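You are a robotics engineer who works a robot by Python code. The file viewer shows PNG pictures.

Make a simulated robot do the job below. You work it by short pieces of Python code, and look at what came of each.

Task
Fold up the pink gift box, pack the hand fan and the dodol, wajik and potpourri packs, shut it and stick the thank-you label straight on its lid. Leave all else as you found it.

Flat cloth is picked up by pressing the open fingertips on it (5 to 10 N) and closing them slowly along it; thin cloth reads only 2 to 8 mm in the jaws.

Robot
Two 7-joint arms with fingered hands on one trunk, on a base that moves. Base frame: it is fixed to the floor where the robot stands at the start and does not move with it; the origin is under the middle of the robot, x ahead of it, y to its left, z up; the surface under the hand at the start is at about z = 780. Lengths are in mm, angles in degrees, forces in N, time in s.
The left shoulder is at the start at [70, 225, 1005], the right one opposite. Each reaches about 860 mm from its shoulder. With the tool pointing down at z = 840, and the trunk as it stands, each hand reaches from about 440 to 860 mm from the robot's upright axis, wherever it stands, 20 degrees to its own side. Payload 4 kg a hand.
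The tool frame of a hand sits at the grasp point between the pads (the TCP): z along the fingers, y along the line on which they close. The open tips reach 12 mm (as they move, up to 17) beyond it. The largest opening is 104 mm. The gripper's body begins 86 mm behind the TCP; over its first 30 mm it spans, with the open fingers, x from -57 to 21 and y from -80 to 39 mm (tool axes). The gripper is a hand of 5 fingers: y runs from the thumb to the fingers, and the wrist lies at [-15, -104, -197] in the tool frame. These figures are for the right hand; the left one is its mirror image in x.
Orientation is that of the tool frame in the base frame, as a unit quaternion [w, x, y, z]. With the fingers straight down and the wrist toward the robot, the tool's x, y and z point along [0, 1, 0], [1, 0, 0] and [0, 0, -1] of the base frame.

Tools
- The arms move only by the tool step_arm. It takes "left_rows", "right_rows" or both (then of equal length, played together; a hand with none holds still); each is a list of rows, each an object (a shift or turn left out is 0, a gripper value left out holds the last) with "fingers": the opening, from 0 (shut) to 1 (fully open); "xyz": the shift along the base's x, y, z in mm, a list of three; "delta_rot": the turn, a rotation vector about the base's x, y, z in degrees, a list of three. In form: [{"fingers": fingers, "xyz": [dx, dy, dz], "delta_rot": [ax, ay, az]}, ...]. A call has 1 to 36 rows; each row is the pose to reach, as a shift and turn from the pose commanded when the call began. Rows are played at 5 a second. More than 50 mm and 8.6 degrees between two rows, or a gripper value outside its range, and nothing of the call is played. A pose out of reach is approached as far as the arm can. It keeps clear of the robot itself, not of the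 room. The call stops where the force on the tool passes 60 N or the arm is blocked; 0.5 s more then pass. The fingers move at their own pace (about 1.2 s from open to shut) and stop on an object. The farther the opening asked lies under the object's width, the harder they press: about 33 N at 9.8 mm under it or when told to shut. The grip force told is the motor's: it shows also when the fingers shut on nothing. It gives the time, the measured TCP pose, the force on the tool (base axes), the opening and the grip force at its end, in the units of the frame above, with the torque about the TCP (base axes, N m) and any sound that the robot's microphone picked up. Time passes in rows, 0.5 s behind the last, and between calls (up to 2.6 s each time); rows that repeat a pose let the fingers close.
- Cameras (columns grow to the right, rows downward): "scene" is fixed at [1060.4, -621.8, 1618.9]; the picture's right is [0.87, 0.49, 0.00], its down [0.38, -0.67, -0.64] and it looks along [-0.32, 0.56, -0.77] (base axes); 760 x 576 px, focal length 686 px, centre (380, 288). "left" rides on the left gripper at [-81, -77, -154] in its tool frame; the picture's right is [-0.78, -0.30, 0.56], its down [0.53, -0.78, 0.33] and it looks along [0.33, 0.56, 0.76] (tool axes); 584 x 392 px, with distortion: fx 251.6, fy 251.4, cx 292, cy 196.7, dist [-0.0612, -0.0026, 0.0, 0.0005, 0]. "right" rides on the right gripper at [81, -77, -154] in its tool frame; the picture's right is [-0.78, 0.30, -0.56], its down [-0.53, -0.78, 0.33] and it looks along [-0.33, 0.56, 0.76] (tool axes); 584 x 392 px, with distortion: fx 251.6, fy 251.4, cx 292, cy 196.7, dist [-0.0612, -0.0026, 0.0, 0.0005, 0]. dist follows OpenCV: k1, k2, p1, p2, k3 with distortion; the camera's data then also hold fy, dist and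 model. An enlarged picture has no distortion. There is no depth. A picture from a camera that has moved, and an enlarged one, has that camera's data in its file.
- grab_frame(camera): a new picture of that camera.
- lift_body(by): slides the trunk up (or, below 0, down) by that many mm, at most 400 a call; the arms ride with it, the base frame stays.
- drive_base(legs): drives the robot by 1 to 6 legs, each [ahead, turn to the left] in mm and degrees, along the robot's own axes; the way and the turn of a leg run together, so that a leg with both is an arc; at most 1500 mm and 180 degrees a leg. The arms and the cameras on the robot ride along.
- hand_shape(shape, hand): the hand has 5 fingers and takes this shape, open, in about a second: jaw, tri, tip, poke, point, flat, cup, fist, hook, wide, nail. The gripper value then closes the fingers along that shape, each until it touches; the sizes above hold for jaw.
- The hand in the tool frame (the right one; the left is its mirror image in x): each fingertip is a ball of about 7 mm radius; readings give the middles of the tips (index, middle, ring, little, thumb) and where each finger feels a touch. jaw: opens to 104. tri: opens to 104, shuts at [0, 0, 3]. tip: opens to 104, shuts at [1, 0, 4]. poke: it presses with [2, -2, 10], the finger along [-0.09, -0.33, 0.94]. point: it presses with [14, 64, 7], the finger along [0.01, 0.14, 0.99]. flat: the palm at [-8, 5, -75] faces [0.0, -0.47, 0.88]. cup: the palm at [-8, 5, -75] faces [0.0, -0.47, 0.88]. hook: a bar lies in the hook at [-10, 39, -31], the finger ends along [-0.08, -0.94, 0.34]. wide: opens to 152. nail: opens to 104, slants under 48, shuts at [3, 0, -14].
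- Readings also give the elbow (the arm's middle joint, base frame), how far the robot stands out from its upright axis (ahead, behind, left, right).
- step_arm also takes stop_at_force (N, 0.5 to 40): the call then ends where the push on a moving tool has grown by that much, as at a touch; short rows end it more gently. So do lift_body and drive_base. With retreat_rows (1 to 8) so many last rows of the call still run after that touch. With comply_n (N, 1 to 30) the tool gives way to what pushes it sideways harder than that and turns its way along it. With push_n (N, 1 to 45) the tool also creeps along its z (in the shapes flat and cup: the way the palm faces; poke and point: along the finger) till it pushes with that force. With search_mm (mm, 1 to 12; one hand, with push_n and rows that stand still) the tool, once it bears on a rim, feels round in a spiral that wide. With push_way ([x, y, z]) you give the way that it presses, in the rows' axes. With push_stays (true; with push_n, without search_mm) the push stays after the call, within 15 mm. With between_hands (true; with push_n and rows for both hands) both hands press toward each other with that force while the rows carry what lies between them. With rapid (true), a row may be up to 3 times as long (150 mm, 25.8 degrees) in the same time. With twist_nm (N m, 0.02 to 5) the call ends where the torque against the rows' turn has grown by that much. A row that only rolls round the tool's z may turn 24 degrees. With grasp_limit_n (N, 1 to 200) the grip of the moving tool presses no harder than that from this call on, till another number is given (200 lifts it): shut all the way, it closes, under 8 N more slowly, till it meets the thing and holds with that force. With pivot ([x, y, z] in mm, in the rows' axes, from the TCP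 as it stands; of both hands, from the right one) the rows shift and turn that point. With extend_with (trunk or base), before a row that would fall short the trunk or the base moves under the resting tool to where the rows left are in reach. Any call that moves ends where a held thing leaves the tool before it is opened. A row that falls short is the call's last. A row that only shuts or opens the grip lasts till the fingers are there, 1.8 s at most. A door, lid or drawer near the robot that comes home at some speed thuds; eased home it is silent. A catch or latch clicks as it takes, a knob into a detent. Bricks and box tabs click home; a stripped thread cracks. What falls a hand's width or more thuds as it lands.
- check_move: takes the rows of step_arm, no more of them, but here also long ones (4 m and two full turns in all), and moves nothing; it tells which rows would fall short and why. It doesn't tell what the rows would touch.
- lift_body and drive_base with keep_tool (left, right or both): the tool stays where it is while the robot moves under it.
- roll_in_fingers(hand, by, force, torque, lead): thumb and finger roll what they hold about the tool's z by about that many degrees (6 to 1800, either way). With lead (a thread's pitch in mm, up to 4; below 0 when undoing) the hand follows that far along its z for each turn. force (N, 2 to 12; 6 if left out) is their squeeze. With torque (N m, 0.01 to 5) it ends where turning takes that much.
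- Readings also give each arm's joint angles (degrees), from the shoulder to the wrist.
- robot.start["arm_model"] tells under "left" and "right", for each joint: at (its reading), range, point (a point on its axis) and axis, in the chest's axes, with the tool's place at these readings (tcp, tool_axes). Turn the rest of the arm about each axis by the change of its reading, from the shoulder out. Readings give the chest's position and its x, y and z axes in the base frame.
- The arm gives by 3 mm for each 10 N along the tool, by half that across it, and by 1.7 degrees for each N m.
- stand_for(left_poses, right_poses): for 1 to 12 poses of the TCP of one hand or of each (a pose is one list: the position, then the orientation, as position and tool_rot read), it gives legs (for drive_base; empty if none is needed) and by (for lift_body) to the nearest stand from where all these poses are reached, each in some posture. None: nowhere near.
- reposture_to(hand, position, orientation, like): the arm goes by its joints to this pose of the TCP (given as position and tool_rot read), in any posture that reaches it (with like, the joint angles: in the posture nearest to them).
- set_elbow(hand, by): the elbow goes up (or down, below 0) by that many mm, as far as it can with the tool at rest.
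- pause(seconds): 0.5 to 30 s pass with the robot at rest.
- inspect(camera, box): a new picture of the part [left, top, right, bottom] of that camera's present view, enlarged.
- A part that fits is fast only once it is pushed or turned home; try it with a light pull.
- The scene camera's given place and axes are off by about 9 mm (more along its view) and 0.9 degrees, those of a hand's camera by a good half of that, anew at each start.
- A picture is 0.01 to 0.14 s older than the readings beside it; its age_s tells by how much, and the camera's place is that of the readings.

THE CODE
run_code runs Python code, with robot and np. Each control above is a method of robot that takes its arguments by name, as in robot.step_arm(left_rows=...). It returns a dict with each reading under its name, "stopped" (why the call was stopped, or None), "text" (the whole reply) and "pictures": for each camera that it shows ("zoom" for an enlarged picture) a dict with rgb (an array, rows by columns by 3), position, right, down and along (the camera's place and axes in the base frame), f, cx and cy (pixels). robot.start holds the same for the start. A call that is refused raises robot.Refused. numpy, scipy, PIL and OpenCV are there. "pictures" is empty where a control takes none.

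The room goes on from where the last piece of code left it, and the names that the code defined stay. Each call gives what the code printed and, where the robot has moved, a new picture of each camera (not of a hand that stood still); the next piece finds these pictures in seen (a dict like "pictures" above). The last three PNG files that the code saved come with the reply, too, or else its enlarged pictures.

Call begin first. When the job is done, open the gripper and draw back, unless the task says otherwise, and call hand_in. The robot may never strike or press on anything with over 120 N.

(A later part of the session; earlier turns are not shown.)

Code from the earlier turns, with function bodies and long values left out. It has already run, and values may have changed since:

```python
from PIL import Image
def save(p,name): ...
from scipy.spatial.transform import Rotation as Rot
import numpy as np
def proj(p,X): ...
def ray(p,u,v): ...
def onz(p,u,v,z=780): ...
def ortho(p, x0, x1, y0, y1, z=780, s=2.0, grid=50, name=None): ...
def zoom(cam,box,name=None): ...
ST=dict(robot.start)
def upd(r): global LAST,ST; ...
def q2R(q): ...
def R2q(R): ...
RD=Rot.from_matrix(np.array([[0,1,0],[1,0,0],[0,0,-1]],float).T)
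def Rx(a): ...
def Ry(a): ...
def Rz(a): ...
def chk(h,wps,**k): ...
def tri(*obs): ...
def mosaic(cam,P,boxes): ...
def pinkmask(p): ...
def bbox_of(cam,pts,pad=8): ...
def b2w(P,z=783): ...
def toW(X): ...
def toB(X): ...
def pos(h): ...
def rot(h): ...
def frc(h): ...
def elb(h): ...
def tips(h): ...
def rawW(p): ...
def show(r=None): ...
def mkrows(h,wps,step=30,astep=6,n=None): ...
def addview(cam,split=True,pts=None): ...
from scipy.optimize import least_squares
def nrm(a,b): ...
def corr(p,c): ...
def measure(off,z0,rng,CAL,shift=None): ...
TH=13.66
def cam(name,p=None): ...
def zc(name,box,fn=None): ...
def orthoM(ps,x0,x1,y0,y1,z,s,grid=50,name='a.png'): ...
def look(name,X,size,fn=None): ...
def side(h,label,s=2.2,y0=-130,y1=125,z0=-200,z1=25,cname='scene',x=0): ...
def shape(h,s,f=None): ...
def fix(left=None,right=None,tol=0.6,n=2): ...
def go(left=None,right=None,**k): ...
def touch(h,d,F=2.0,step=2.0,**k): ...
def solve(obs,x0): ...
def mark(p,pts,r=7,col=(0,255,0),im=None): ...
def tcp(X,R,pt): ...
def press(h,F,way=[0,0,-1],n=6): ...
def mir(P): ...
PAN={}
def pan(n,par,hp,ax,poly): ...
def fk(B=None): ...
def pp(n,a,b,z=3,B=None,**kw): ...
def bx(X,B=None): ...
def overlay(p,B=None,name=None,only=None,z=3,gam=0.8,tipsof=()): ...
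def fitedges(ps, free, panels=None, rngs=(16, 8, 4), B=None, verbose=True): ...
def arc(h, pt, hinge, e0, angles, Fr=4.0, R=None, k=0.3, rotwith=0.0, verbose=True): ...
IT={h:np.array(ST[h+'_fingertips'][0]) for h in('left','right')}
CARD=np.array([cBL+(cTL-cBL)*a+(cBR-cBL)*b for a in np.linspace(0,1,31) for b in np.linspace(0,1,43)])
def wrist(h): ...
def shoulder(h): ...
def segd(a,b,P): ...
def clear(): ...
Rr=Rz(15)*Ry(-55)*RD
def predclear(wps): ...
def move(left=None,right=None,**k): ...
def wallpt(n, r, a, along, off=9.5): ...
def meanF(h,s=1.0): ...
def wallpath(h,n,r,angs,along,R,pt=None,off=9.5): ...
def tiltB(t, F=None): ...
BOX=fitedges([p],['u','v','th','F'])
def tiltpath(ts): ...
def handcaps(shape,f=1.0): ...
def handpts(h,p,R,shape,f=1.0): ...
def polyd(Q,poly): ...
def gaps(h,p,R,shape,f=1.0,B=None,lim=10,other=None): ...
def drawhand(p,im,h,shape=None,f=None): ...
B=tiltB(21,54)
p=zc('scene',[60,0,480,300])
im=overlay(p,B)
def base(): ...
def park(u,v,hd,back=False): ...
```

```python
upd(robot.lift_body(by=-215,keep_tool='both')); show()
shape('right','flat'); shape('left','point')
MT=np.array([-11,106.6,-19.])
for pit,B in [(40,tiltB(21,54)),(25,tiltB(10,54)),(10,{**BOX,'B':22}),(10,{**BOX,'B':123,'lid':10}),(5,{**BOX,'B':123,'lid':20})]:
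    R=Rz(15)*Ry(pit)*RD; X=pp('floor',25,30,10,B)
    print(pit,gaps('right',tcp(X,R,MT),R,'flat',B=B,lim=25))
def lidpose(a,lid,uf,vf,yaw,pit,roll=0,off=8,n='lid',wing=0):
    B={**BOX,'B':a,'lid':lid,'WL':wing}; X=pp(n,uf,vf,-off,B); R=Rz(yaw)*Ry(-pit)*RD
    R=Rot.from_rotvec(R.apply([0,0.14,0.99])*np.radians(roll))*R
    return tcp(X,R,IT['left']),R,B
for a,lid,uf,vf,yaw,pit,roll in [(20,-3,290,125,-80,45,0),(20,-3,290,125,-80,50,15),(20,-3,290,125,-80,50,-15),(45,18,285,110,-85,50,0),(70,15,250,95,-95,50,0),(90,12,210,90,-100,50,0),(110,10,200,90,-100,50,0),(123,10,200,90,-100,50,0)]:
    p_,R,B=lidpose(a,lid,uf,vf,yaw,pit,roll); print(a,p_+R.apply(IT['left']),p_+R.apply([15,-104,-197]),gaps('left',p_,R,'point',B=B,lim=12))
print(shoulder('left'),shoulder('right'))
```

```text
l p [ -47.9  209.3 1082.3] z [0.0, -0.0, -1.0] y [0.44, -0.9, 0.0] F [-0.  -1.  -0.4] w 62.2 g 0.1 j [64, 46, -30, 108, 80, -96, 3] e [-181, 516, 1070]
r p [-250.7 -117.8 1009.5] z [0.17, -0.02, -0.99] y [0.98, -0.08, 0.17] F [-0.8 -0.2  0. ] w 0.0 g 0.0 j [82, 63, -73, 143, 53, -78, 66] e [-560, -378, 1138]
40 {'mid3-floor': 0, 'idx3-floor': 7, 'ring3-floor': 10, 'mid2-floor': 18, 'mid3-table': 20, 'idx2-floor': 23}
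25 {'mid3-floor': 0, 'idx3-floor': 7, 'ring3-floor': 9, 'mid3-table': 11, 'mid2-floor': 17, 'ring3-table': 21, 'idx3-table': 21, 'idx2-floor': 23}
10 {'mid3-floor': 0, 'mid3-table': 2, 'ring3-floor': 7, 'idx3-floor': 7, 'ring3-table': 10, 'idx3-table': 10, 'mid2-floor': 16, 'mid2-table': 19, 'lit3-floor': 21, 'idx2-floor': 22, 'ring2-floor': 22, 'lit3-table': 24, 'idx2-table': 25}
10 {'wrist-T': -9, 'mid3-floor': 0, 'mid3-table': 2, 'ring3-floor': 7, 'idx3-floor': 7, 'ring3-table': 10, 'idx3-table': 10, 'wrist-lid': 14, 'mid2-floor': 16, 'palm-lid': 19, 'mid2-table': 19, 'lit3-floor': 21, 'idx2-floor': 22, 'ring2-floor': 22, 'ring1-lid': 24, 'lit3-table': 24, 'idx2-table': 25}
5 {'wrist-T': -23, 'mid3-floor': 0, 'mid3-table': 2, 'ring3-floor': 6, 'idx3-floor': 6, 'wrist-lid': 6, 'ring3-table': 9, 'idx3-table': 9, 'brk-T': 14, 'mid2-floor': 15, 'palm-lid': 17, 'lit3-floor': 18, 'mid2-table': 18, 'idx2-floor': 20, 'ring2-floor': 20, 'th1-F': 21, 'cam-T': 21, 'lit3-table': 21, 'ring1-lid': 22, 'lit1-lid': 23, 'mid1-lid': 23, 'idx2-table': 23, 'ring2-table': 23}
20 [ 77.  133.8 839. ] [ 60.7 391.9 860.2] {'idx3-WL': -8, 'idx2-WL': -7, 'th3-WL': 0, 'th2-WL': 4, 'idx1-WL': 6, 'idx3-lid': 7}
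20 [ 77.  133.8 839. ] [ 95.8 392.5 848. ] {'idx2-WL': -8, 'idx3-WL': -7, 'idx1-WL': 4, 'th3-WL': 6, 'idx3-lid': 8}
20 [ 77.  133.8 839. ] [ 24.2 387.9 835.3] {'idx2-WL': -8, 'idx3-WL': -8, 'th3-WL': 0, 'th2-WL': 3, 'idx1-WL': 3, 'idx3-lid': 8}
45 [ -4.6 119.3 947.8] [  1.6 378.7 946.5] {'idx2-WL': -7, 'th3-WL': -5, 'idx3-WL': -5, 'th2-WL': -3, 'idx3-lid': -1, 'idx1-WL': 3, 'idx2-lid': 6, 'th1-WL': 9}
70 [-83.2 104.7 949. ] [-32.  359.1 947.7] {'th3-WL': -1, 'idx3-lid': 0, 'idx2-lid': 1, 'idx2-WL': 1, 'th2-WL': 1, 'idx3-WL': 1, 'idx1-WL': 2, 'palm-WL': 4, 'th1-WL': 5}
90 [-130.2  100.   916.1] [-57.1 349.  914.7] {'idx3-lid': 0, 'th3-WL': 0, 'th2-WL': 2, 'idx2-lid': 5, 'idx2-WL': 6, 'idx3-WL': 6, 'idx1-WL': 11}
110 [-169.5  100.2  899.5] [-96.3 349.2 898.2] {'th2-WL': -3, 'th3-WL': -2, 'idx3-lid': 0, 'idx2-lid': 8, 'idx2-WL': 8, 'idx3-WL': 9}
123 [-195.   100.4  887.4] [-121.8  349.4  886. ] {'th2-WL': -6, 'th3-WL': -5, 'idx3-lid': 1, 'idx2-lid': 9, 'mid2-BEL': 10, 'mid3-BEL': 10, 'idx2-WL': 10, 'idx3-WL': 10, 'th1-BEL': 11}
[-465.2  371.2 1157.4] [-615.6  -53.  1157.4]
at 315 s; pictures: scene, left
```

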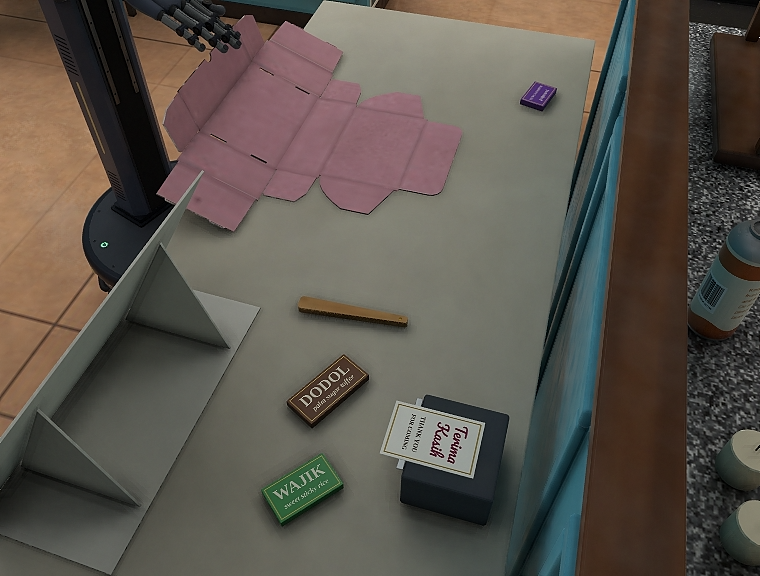

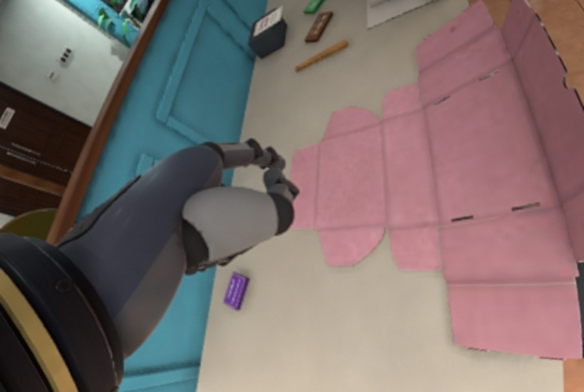

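```python
print(ST['right_fingertips'])
Ra=Rz(15)*Ry(35)*RD; Rb=Rz(15)*Ry(5)*RD
X0=pp('floor',25,35,10,tiltB(21,54))
path=[(tcp(X0+[15,0,120],Rz(15)*Ry(20)*RD,MT),Rz(15)*Ry(20)*RD),(tcp(X0+[3,0,25],Ra,MT),Ra)]
chk('right',path+[(tcp(bx([25,35,790]),Ra,MT),Ra),(tcp(bx([25,35,790]),Rb,MT),Rb)])
go(right=path)
move(right=[(tcp(X0,Ra,MT),Ra),(tcp(bx([25,35,796]),Ra,MT),Ra)],step=6,hold=1)
go(right=(tcp(bx([25,35,795]),Rb,MT),Rb))
touch('right',[0,0,-12],F=3,step=1.5)
press('right',12); print(LAST.get('right_touch'),ST['right_fingertips'])
BOX['B']=22; SB=[100,0,500,300]
p=zc('scene',SB); BOX=fitedges([p],['u','v','th','F','B','lid']); overlay(p,name='a.png');
```

```text
[[10.4, 93.4, -20.8], [-11.0, 106.2, -19.0], [-33.2, 98.5, -23.7], [-55.1, 75.9, -37.1], [42.3, 55.7, -47.2]]
every row is in reach
right fingertips at the last pose, as now bent (base frame): [[281.0, 282.0, 793.0], [302.0, 269.0, 790.0], [306.0, 246.0, 796.0], [298.0, 217.0, 810.0], [235.0, 292.0, 822.0]]
l p [ -46.2  209.2 1082.9] z [0.0, -0.01, -1.0] y [0.44, -0.9, 0.01] F [ 0.5 -0.1 -0.2] w 95.9 g 0.1 j [64, 46, -30, 108, 80, -96, 3] e [-182, 518, 1070]
r p [-268.9   32.7  878.4] z [-0.55, -0.15, -0.82] y [0.8, 0.21, -0.57] F [ 0.3  0.4 -0.5] w 0.0 g 0.0 j [78, 23, -88, 113, 77, -91, 55] e [-367, -259, 1095]
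l p [ -46.2  209.3 1083. ] z [0.0, -0.01, -1.0] y [0.44, -0.9, 0.01] F [-0.4 -0.3  0.3] w 95.9 g 0.0 j [64, 46, -30, 108, 80, -96, 3] e [-182, 518, 1070]
r p [-278.1   29.3  843. ] z [-0.56, -0.14, -0.82] y [0.79, 0.21, -0.58] F [-0.2 -0.9  0. ] w 0.0 g 0.1 j [74, 24, -90, 113, 73, -88, 54] e [-373, -265, 1073]
l p [ -46.2  209.1 1082.7] z [0.0, -0.01, -1.0] y [0.44, -0.9, 0.01] F [-0.1 -0.2  0.3] w 95.9 g 0.1 j [64, 46, -30, 108, 80, -96, 3] e [-182, 512, 1068]
r p [-287.9   28.6  785.1] z [-0.08, -0.03, -1.0] y [0.96, 0.26, -0.09] F [-0.2 -0.4  0.1] w 0.0 g 0.1 j [62, 37, -100, 131, 26, -73, 69] e [-448, -305, 1026]
STOPPED: stopped in row 8 (right hand): the force on the tool changed by as much as was asked; the commanded pose now lies on the row's line, as far along as the tool got
l p [ -47.   208.7 1082.1] z [0.0, -0.01, -1.0] y [0.43, -0.9, 0.01] F [ 0.6  0.8 -0.3] w 95.9 g 0.0 j [64, 46, -30, 108, 80, -96, 3] e [-182, 512, 1068]
r p [-287.9   30.3  778.1] z [-0.07, -0.02, -1.0] y [0.96, 0.26, -0.08] F [ 0.2 -0.   2.9] w 0.0 g 0.0 j [61, 37, -100, 131, 24, -71, 69] e [-451, -305, 1019]
l p [ -48.   207.5 1082.6] z [0.0, -0.01, -1.0] y [0.43, -0.9, 0.01] F [ 0.1 -0.1 -0.7] w 95.9 g 0.1 j [64, 46, -30, 108, 80, -96, 3] e [-182, 512, 1068]
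r p [-285.4   30.2  770.6] z [-0.05, -0.02, -1.0] y [0.96, 0.26, -0.05] F [-2.5 -1.3  9.6] w 96.2 g 0.0 j [60, 37, -101, 130, 21, -71, 70] e [-453, -305, 1011]
[None, [-11.7, 110.5, -19.2], [-32.7, 97.4, -18.8], None, None] [[11.1, 95.4, -24.9], [-11.0, 109.8, -23.1], [-33.2, 98.5, -23.7], [-55.1, 75.9, -37.1], [40.4, 55.9, -46.9]]
fit n 99 med 0.17 {'u': -205.5, 'v': 11.8, 'th': -0.4, 'F': 50.7, 'B': 19.4, 'lid': -1.1}
at 327 s; pictures: scene, right, left, a.png
```

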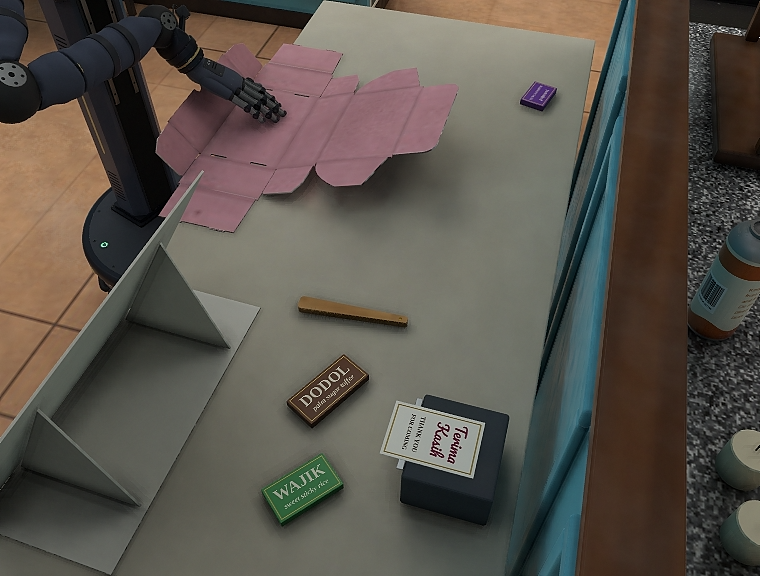

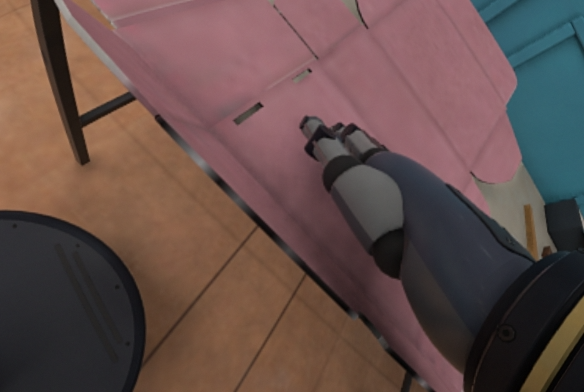

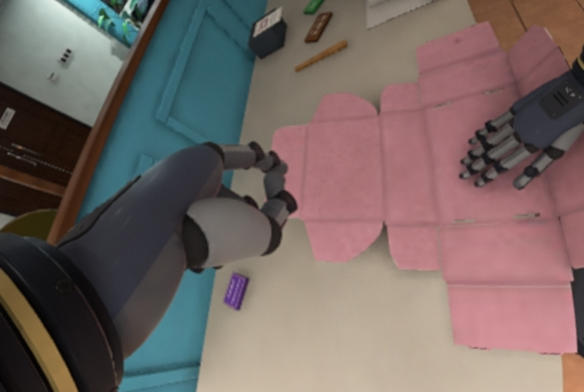

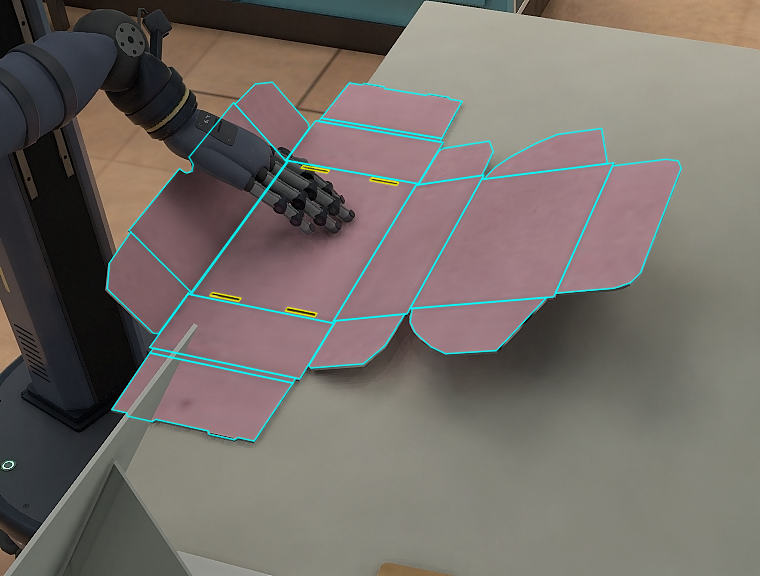

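```python
def lidwp(a,rest=22,roll=10):
    uf=np.interp(a,[20,50,90],[285,270,225]); vf=np.interp(a,[20,50,70],[122,108,98]); yaw=np.interp(a,[20,50,90],[-76,-88,-103])
    r=uf-76.3; e=np.clip(a-rest,0,33); lid=e*(r-83)/r/0.93-1
    p_,R,B=lidpose(a,lid,uf,vf,yaw,50,roll); return (p_,R)
p0,R0_=lidwp(19.4); p0=p0+[0,0,-17]
out=R0_.apply([0,1,0]); out[2]=0; out/=np.linalg.norm(out)
app=[(p0-out*75+[-20,0,130],Rz(-70)*Ry(-35)*RD),(p0-out*75,R0_),(p0,R0_)]
for w in app: print(np.round(w[0]+w[1].apply(IT['left'])),gaps('left',w[0],w[1],'point',lim=15))
chk('left',app+[lidwp(a) for a in (25,35,45,55,65,75,85,92)])
```

```text
[ 73. 197. 944.] {}
[ 74. 207. 823.] {'cam-table': 7, 'th1-table': 8, 'wrist-table': 9, 'th2-table': 12}
[ 72. 132. 823.] {'idx1-WL': -10, 'idx2-WL': -6, 'idx3-WL': 5, 'cam-table': 7, 'palm-WL': 8, 'th1-table': 8, 'wrist-table': 9, 'th2-table': 12, 'mid1-WL': 13}
every row is in reach
left fingertips at the last pose, as now bent (base frame): [[327.0, 342.0, 929.0], [359.0, 428.0, 917.0], [375.0, 432.0, 920.0], [387.0, 435.0, 925.0], [327.0, 383.0, 922.0]]
at 327 s; pictures: scene
```

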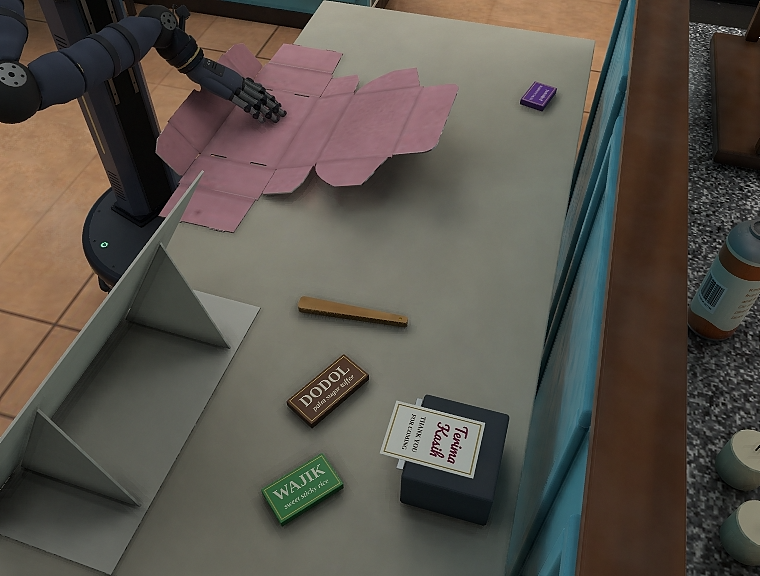

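```python
def lidwp(a,rest=22,roll=10):
    uf=np.interp(a,[20,50,90],[285,270,225]); vf=np.interp(a,[20,50,70],[125,108,98]); yaw=np.interp(a,[20,50,90],[-76,-88,-103])
    r=uf-76.3; e=np.clip(a-rest,0,33); lid=e*(r-83)/r/0.93-1
    p_,R,B=lidpose(a,lid,uf,vf,yaw,np.interp(a,[20,35],[47,52]),roll); return (p_,R)
p0,R0_=lidwp(19.4); p0=p0+[0,0,-12]
app=[(p0-out*80+[-20,0,130],Rz(-70)*Ry(-35)*RD),(p0-out*80+[0,0,25],R0_)]
go(left=app)
go(left=[(p0-out*75,R0_),(p0,R0_)],step=12,stop_at_force=8); print(LAST.get('left_touch'))
move(left=[lidwp(a) for a in (20,25,30,35,40,45,50,55)],step=20,hold=3); print(LAST.get('left_touch'))
B={**BOX,'B':55,'lid':20}; p=zc('scene',SB); overlay(p,B,name='a.png');
```

```text
l p [ 87.2 260.6 810.7] z [0.2, -0.71, -0.68] y [-0.01, -0.69, 0.72] F [ 0.1  0.1 -0.7] w 95.9 g 0.1 j [35, 30, -4, 43, 112, -80, -106] e [-240, 467, 934]
r p [-283.7   32.   771.2] z [-0.03, -0.01, -1.0] y [0.97, 0.26, -0.03] F [ 2.5  0.7 12.9] w 0.1 g 0.1 j [59, 37, -100, 130, 20, -70, 70] e [-458, -305, 1016]
l p [ 86.6 180.6 784.2] z [0.2, -0.7, -0.68] y [-0.0, -0.7, 0.72] F [ 0.2  0.1 -1. ] w 96.1 g 0.2 j [36, 22, -5, 42, 108, -73, -107] e [-237, 423, 922]
r p [-284.2   32.   770.8] z [-0.03, -0.01, -1.0] y [0.97, 0.26, -0.03] F [ 1.5 -0.4 13.1] w 0.1 g 0.1 j [59, 37, -100, 130, 20, -70, 70] e [-454, -308, 1014]
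None
l p [-17.8 153.4 902.5] z [0.02, -0.79, -0.61] y [-0.17, -0.61, 0.78] F [ 1.4  0.3 -0.6] w 0.0 g 0.0 j [25, 28, -7, 78, 114, -75, -86] e [-278, 468, 898]
r p [-284.1   32.2  770.9] z [-0.04, -0.01, -1.0] y [0.97, 0.26, -0.04] F [ 1.3  0.7 11.6] w 0.1 g 0.1 j [59, 37, -100, 130, 20, -70, 70] e [-455, -304, 1017]
[[-19.6, 57.1, -42.0], None, None, None, None]
at 342 s; pictures: scene, right, left, a.png
```

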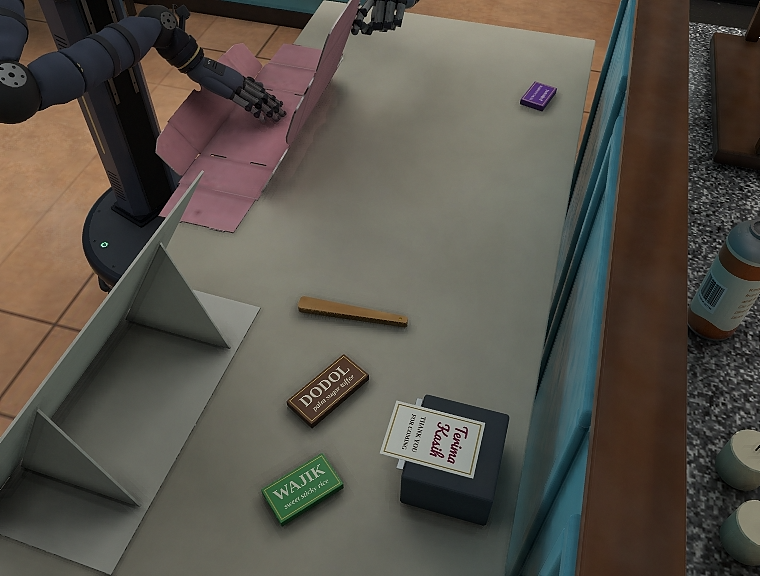

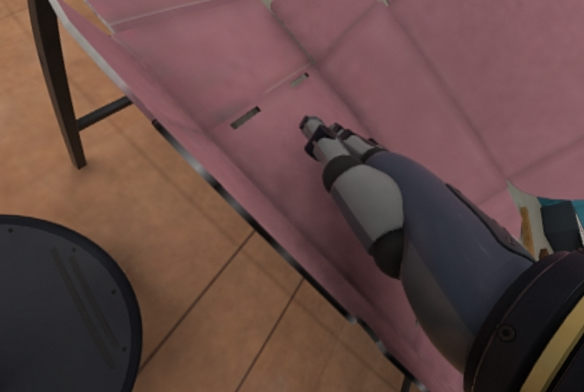

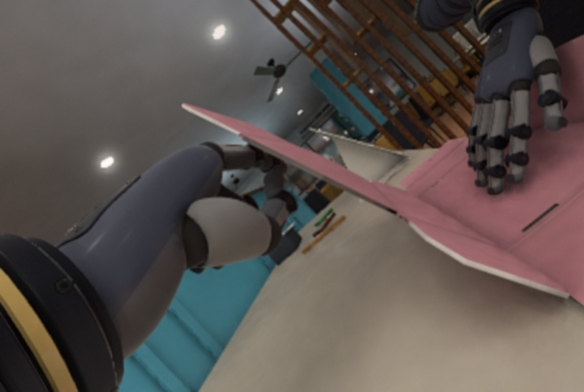

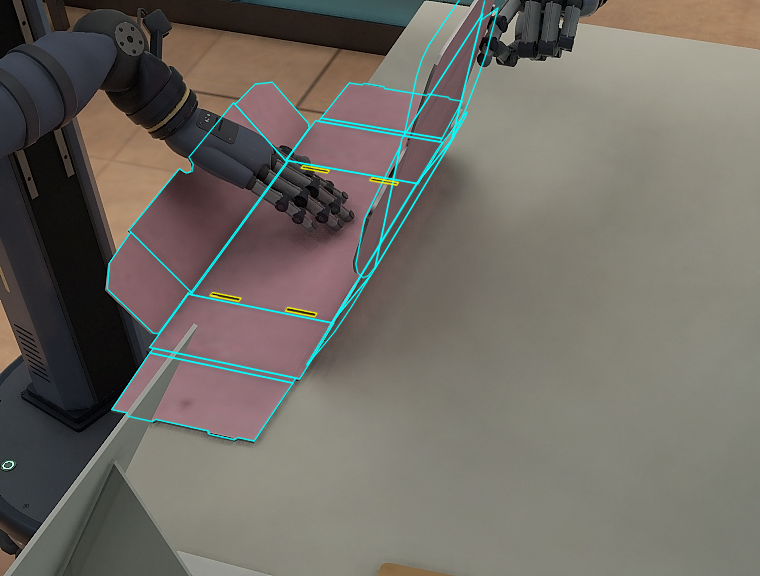

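```python
move(left=[lidwp(a) for a in (60,65,70,75,80,85,90,95)],step=20,hold=3); print(LAST.get('left_touch'))
B={**BOX,'B':96,'lid':17}; p=zc('scene',SB); overlay(p,B,name='a.png');
p_,R,_=lidpose(58,0,225,98,-103,52,10,off=22)
move(left=[lidwp(a) for a in (85,75,65)]+[(p_,R)],step=20,hold=3); print(LAST.get('left_touch'))
BOX.update(B=63,lid=0)
p=zc('scene',SB); BOX=fitedges([p],['u','v','th','F','B','lid']); overlay(p,name='b.png');
```

```text
l p [-117.4  139.   884.1] z [-0.15, -0.78, -0.61] y [-0.3, -0.55, 0.78] F [ 1.8 -0.5  1.7] w 0.0 g 0.1 j [16, 28, -9, 90, 116, -81, -86] e [-319, 479, 879]
r p [-283.3   31.6  771.3] z [-0.04, -0.01, -1.0] y [0.97, 0.26, -0.04] F [ 0.8  0.1 12.9] w 0.1 g 0.1 j [59, 37, -100, 130, 20, -70, 70] e [-455, -304, 1017]
[[-19.1, 67.3, 4.8], None, None, None, None]
l p [  4.  138.8 845.7] z [-0.15, -0.77, -0.61] y [-0.3, -0.56, 0.77] F [-0.3 -1.1 -0.1] w 0.0 g 0.1 j [41, 22, -14, 45, 114, -94, -104] e [-220, 408, 935]
r p [-283.2   31.6  771.4] z [-0.04, -0.01, -1.0] y [0.97, 0.26, -0.04] F [ 2.4 -0.5 12.2] w 0.1 g 0.1 j [60, 37, -100, 130, 20, -70, 70] e [-454, -303, 1012]
None
fit n 60 med 0.27 {'u': -205.8, 'v': 11.6, 'th': -0.4, 'F': 50.6, 'B': 62.4, 'lid': -2.1}
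at 347 s; pictures: scene, left, a.png, b.png
```

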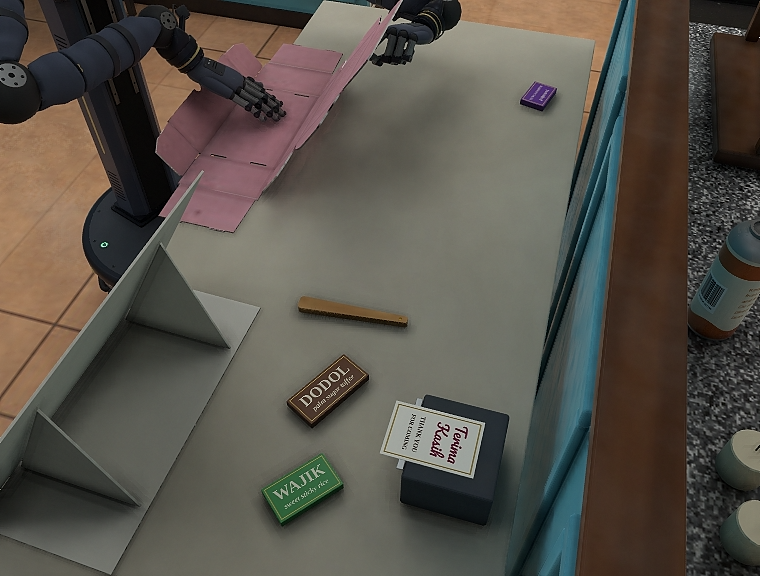

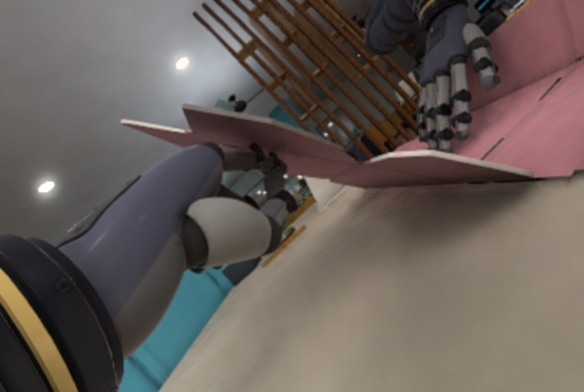

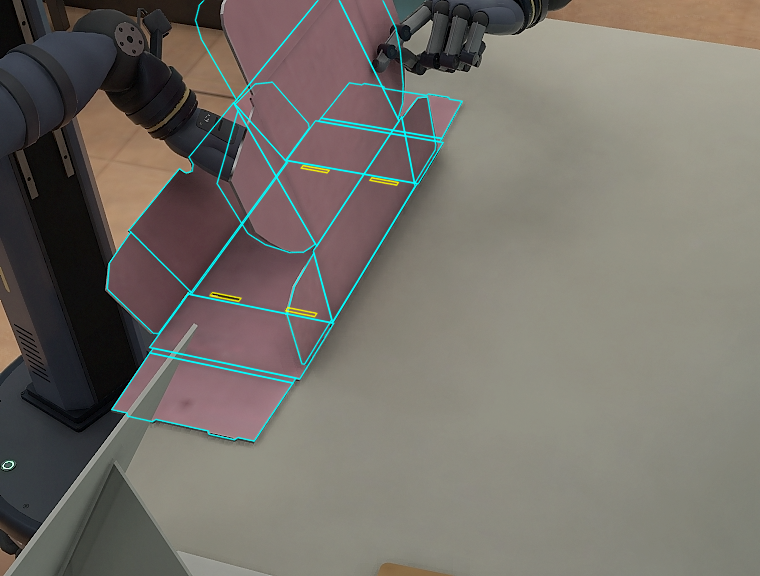

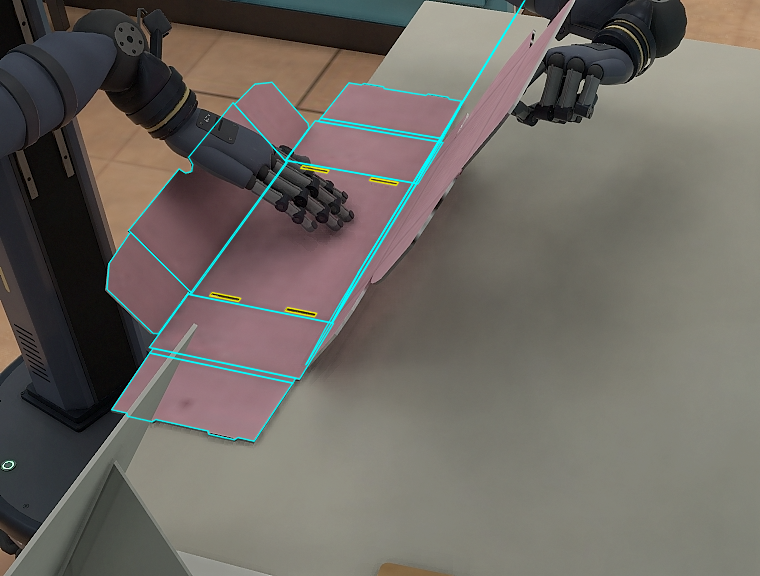

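```python
def fitpts(obs,free,B=None):
    B=dict(B or BOX); v0=np.array([B[k] for k in free],float)
    def res(v):
        Bn={**B,**dict(zip(free,v))}; out=[]
        for p,uv,n,xyz in obs:
            X=pp(n,*xyz,B=Bn); out+=list((proj(p,X)-np.array(uv))*((X-p['position'])@p['along'])/p['f'])
        return np.r_[out,(v-v0)*0.01]
    s=least_squares(res,v0); B.update({k:float(a) for k,a in zip(free,s.x)})
    print({k:round(B[k],1) for k in free},'res',s.fun[:-len(free)]); return B
pl=cam('left',seen['left']); pr=zc('right',[200,0,584,258])
B=fitpts([(pl,(183,105),'WL',(275.5,182.8,1.5)),(pl,(396,152),'BEL',(141.5,189.4,1.5)),(pl,(121,122),'T',(382,92,1.5))],['B','lid'])
overlay(pl,B,name='a.png'); overlay(pr,B,name='b.png'); BOX=B
```

```text
{'B': 53.6, 'lid': 2.0} res [-1.3  2.1 16.3  1.3  1.  -1. ]
at 347 s; pictures: a.png, b.png
```

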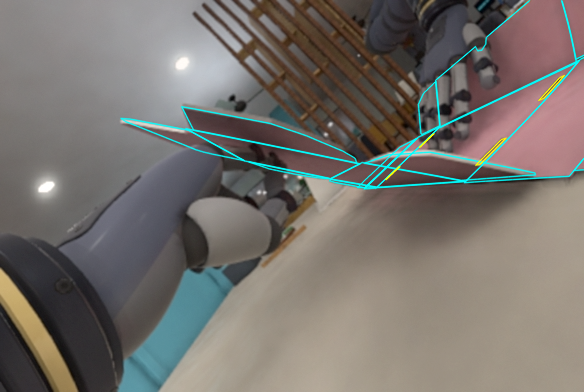

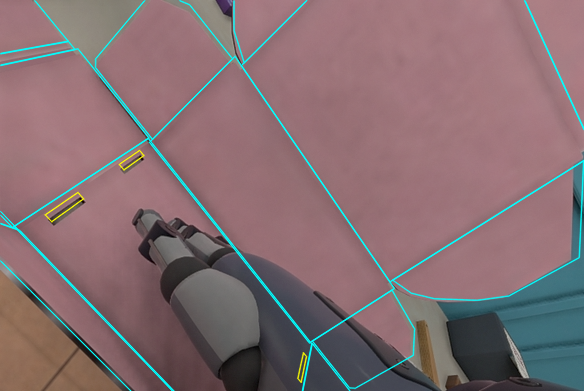

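```python
BOX.update(B=54,lid=0)
def backwp(a,off=7.5):
    yaw=np.interp(a,[54,75,100,135],[-103,-108,-108,-105]); pit=np.interp(a,[54,80,105,135],[50,48,35,20])
    p_,R,B=lidpose(a,0,76.3+72,np.interp(a,[54,90],[100,88]),yaw,pit,10,off=off,n='B'); return p_,R,B
for a in (54,65,80,90,105,120,135):
    p_,R,B=backwp(a); print(a,np.round(p_+R.apply(IT['left'])),gaps('left',p_,R,'point',B=B,lim=8), gaps('right',pos('right'),rot('right'),'flat',B=B,lim=10) if a>110 else '')
chk('left',[backwp(54,25)[:2]]+[backwp(a)[:2] for a in (54,65,80,90,105,120,135)])
```

```text
54 [-79. 111. 834.] {'idx1-WL': -5, 'idx2-B': -4, 'idx2-WL': -4, 'idx3-B': -3, 'idx2-BEL': -3, 'idx2-lid': -2, 'idx3-lid': -2, 'idx3-BEL': -2, 'idx3-WL': -2, 'palm-WL': 4, 'idx1-BEL': 5} 
65 [-90. 107. 843.] {'idx2-B': -1, 'idx3-B': -1, 'idx2-lid': -1, 'idx3-lid': -1, 'idx2-WL': -1, 'idx3-WL': -1, 'idx2-BEL': 1, 'idx1-WL': 1, 'idx3-BEL': 2} 
80 [-107.  102.  851.] {'idx3-B': -1, 'idx2-B': 2, 'idx2-lid': 2, 'idx3-lid': 2, 'idx2-WL': 3, 'idx3-WL': 4, 'idx2-BEL': 7} 
90 [-120.   99.  854.] {'idx3-B': -1, 'idx3-lid': 3, 'idx2-B': 4, 'idx2-lid': 4, 'idx2-WL': 6, 'idx3-WL': 7} 
105 [-139.   99.  853.] {'idx3-B': -1, 'idx3-lid': 4, 'idx2-B': 7, 'idx2-lid': 7} 
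120 [-157.   99.  848.] {'idx3-B': -1, 'idx3-lid': 4} {'mid3-floor': -4, 'mid3-table': -1, 'ring3-floor': 2, 'idx3-floor': 2, 'ring3-table': 5, 'idx3-table': 5}
135 [-173.   99.  839.] {'idx3-B': 0, 'idx3-lid': 4} {'mid3-floor': -4, 'mid3-table': -1, 'ring3-floor': 2, 'idx3-floor': 2, 'wrist-T': 3, 'ring3-table': 5, 'idx3-table': 5}
every row is in reach
left fingertips at the last pose, as now bent (base frame): [[294.0, 324.0, 839.0], [330.0, 403.0, 871.0], [346.0, 405.0, 877.0], [358.0, 404.0, 882.0], [296.0, 363.0, 854.0]]
at 347 s; pictures: scene
```

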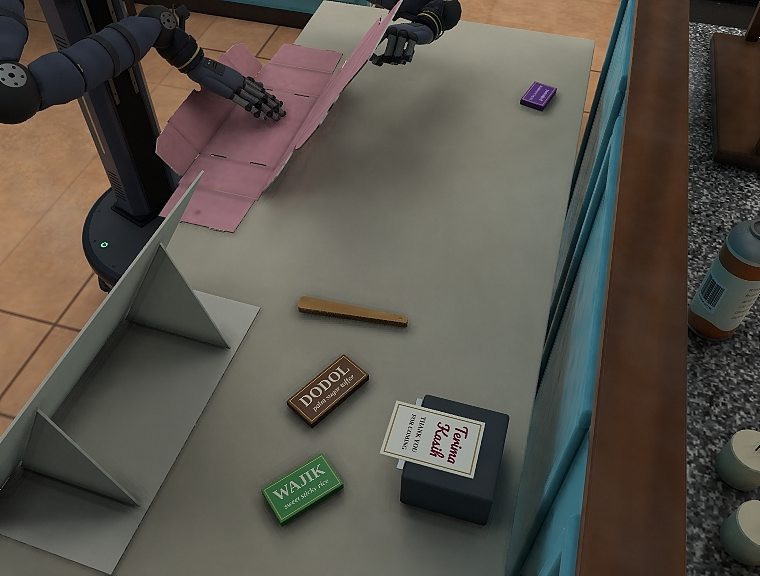

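```python
press('right',15)
p_,R,_=backwp(54,20)
move(left=[(pos('left')+[0,5,-15],None),(p_,R)],step=15,quiet=True)
move(left=[backwp(a)[:2] for a in (56,65,72,80,88,96,104,110)],step=20,hold=2); print(LAST.get('left_touch'))
move(left=[backwp(a)[:2] for a in (116,122,128)],step=20,hold=3); print(LAST.get('left_touch'))
B={**BOX,'B':126}; p=zc('scene',SB); B=fitedges([p],['u','v','th','B','lid'],B=B); overlay(p,B,name='a.png')
move(left=[backwp(a)[:2] for a in (120,110,100,90,80)]+[backwp(76,14)[:2]],step=20,hold=3); print(LAST.get('left_touch'))
BOX.update(u=B['u'],v=B['v'],th=B['th'],B=84)
p=zc('scene',SB); BOX=fitedges([p],['u','v','th','B','lid']); overlay(p,name='b.png');
```

```text
l p [  3.6 138.8 846.1] z [-0.15, -0.77, -0.61] y [-0.3, -0.56, 0.77] F [-0.2 -0.3  0.8] w 0.0 g 0.0 j [41, 22, -14, 45, 114, -94, -104] e [-220, 408, 935]
r p [-285.1   31.4  769.1] z [-0.03, -0.01, -1.0] y [0.97, 0.26, -0.03] F [-0.5 -0.4 14.1] w 0.1 g 0.2 j [59, 37, -101, 130, 19, -70, 70] e [-456, -306, 1010]
l p [-106.6  141.7  821.3] z [-0.14, -0.52, -0.84] y [-0.4, -0.75, 0.53] F [ 2.6 -1.   0.2] w 95.9 g 0.0 j [24, 30, -20, 85, 103, -82, -84] e [-286, 478, 897]
r p [-283.3   31.1  770.5] z [-0.02, -0.01, -1.0] y [0.97, 0.26, -0.02] F [ 0.2  0.1 16.7] w 0.1 g 0.0 j [59, 38, -101, 130, 18, -70, 70] e [-459, -307, 1010]
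[[-17.3, 69.1, 4.5], None, None, None, None]
l p [-129.7  144.6  819.6] z [-0.08, -0.4, -0.91] y [-0.4, -0.83, 0.39] F [ 2.7 -0.2  1.4] w 95.9 g 0.0 j [22, 34, -22, 96, 95, -79, -74] e [-290, 498, 904]
r p [-283.5   31.1  770.2] z [-0.02, -0.01, -1.0] y [0.97, 0.26, -0.03] F [-0.3  0.1 15. ] w 0.1 g 0.1 j [59, 38, -101, 130, 18, -70, 70] e [-459, -307, 1010]
[[-18.2, 68.7, 4.5], None, None, None, None]
fit n 105 med 0.29 {'u': -204.1, 'v': 11.3, 'th': -0.7, 'B': 112.3, 'lid': 27.5}
l p [-61.9 132.3 804.3] z [-0.21, -0.72, -0.66] y [-0.37, -0.57, 0.73] F [ 0.6 -0.4  0.4] w 0.0 g 0.0 j [32, 22, -16, 57, 112, -92, -104] e [-260, 427, 903]
r p [-283.5   31.   770.4] z [-0.02, -0.01, -1.0] y [0.97, 0.26, -0.03] F [-0.2 -0.  15.3] w 0.1 g 0.0 j [59, 38, -101, 130, 18, -70, 70] e [-459, -307, 1010]
None
fit n 37 med 0.18 {'u': -207.4, 'v': 11.4, 'th': 0.0, 'B': 79.9, 'lid': 3.4}
at 357 s; pictures: scene, left, a.png, b.png
```

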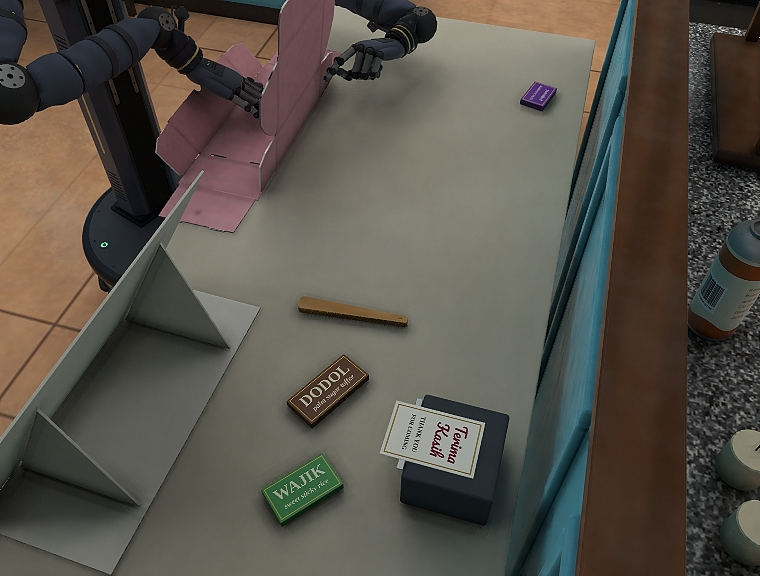

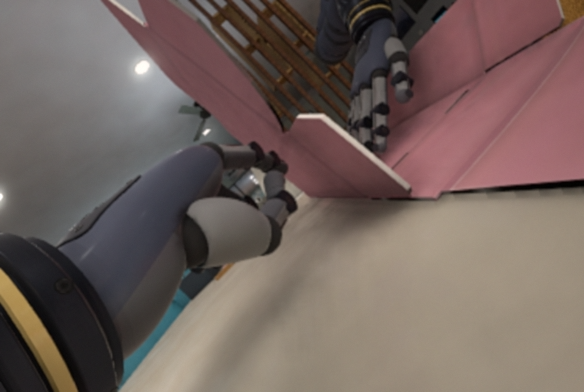

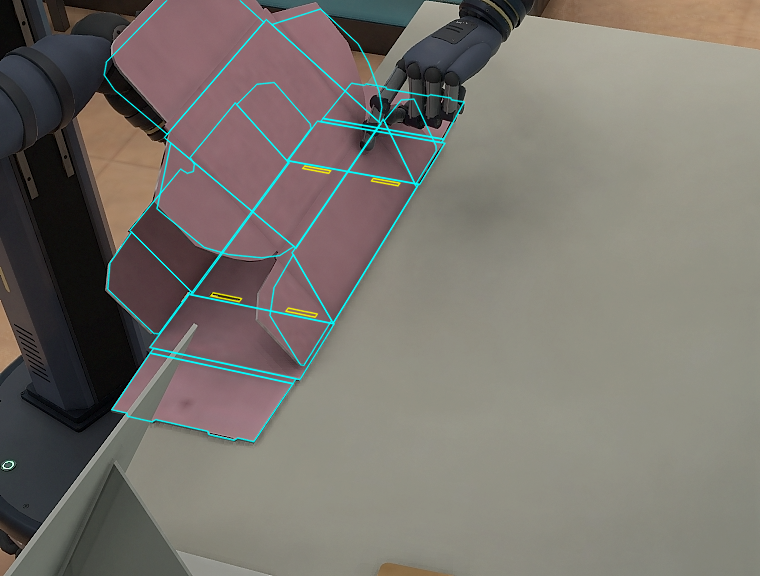

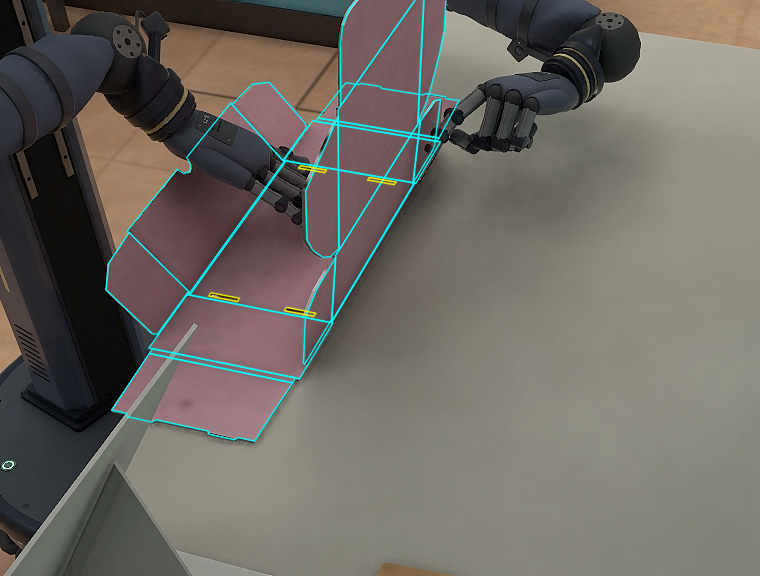

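```python
BOX.update(u=-206,v=11.6,th=-0.4)
move(left=[backwp(a)[:2] for a in (82,92,102,112,120,127,133,139)],step=20,hold=3); print(LAST.get('left_touch'),LAST.get('right_touch'))
B={**BOX,'B':137,'lid':3}; p=zc('scene',SB); overlay(p,B,name='a.png')
move(left=[backwp(a)[:2] for a in (130,120,110,100,90)]+[backwp(80,14)[:2]],step=20,hold=3); print(LAST.get('left_touch'))
BOX.update(B=87)
p=zc('scene',SB); BOX=fitedges([p,cam('left')],['u','v','th','B','lid'],rngs=(8,5,3)); overlay(p,name='b.png'); overlay(cam('left'),name='c.png');
```

```text
l p [-136.6  148.7  815.9] z [-0.07, -0.34, -0.94] y [-0.4, -0.85, 0.33] F [ 3.7 -0.2  1.3] w 96.2 g 0.0 j [22, 36, -24, 99, 92, -78, -70] e [-289, 507, 909]
r p [-283.3   31.1  770.4] z [-0.02, -0.01, -1.0] y [0.97, 0.26, -0.02] F [ 0.  -0.7 16.3] w 0.1 g 0.1 j [59, 38, -101, 130, 18, -70, 70] e [-459, -307, 1010]
[[-17.6, 68.9, 4.7], None, None, None, None] [None, [-10.1, 105.6, -15.0], None, None, None]
l p [-67.8 133.1 804.4] z [-0.21, -0.71, -0.67] y [-0.37, -0.57, 0.73] F [-0.6  0.  -0.3] w 96.2 g 0.0 j [30, 23, -17, 60, 113, -91, -103] e [-262, 433, 903]
r p [-283.5   31.1  770.4] z [-0.02, -0.01, -1.0] y [0.97, 0.26, -0.02] F [-0.8  0.1 14.6] w 0.1 g 0.1 j [59, 38, -101, 130, 18, -70, 70] e [-459, -307, 1010]
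None
fit n 78 med 0.41 {'u': -202.4, 'v': 11.2, 'th': -1.0, 'B': 84.4, 'lid': 10.5}
at 361 s; pictures: scene, left, a.png, b.png, c.png
```

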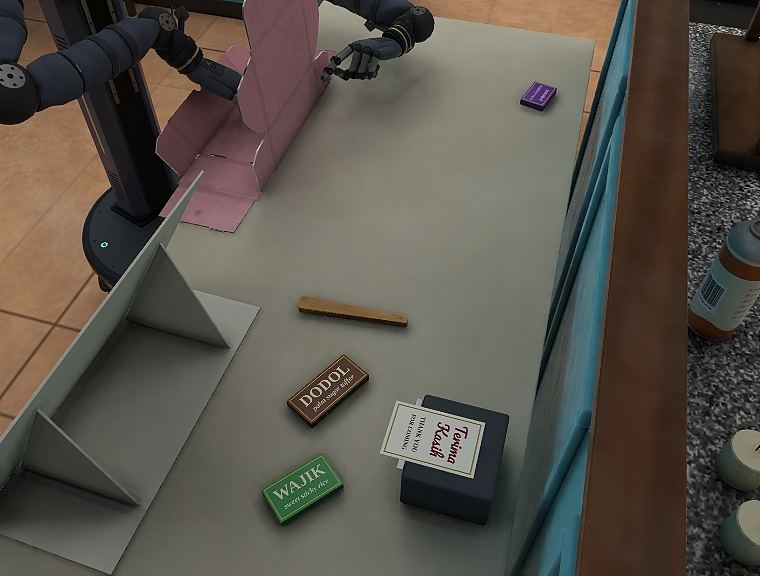

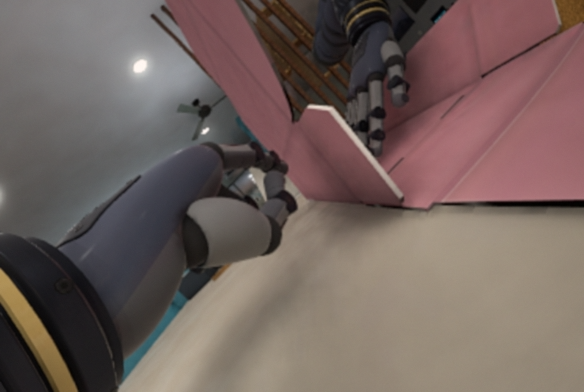

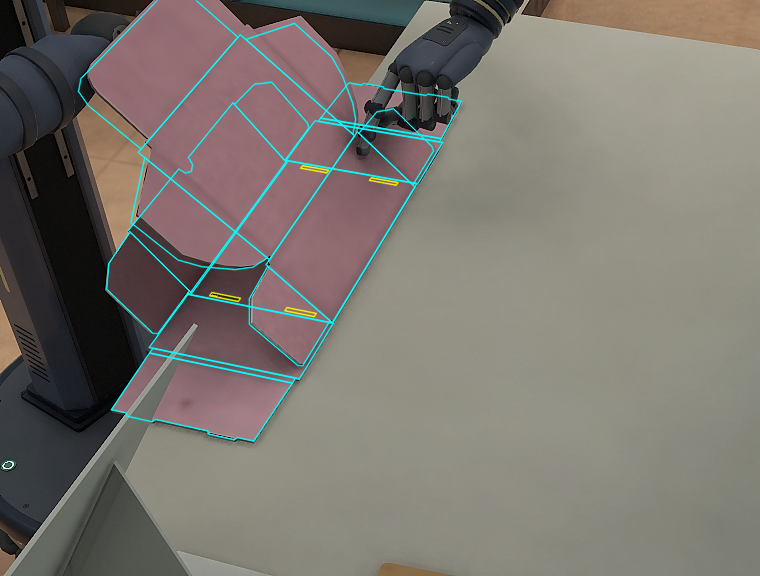

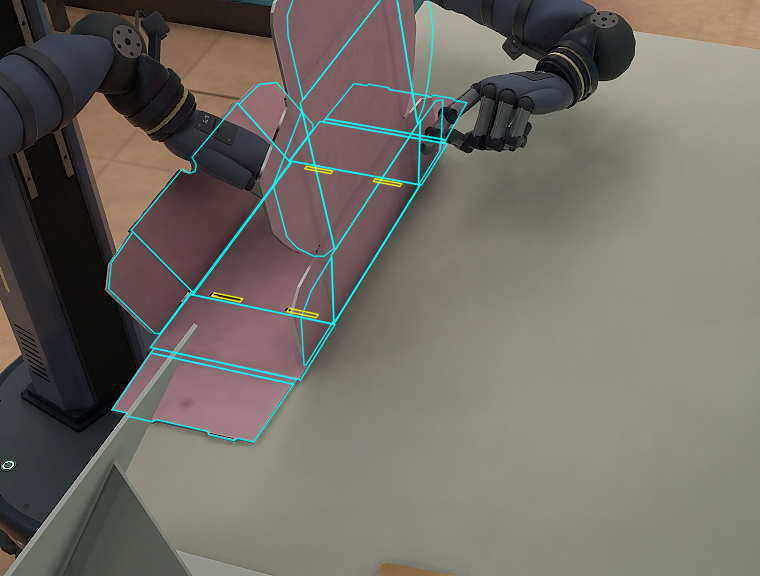

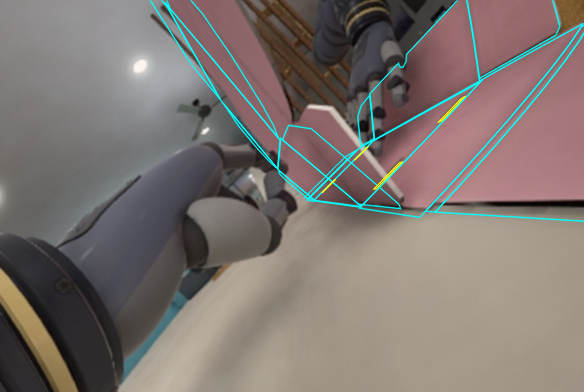

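```python
BOX.update(u=-206,v=11.6,th=-0.4,B=93,lid=3)
pl=cam('left'); 
BOX=fitedges([p],['u','v','th'],panels=['IR','SR','FER'],rngs=(5,3))
BOX=fitpts([(pl,(330,106),'BEL',(141.5,189.4,1.5)),(pl,(403,197),'BEL',(83.5,189.4,1.5)),(p,(297,288),'BER',(141.5,-189.4,1.5)),(p,(264,203),'WR',(225,-182.8,1.5))],['B','lid','BEL'])
overlay(p,name='a.png',z=1.5); overlay(pl,name='b.png',z=1.5); overlay(cam('right'),name='c.png');
```

```text
fit n 20 med 0.07 {'u': -205.0, 'v': 11.1, 'th': -0.6}
{'B': 94.5, 'lid': 6.6, 'BEL': 0.4} res [ 0.7  1.2  0.7  0.5 -6.9 24.3 -0.1 25.2]
at 361 s; pictures: a.png, b.png, c.png
```

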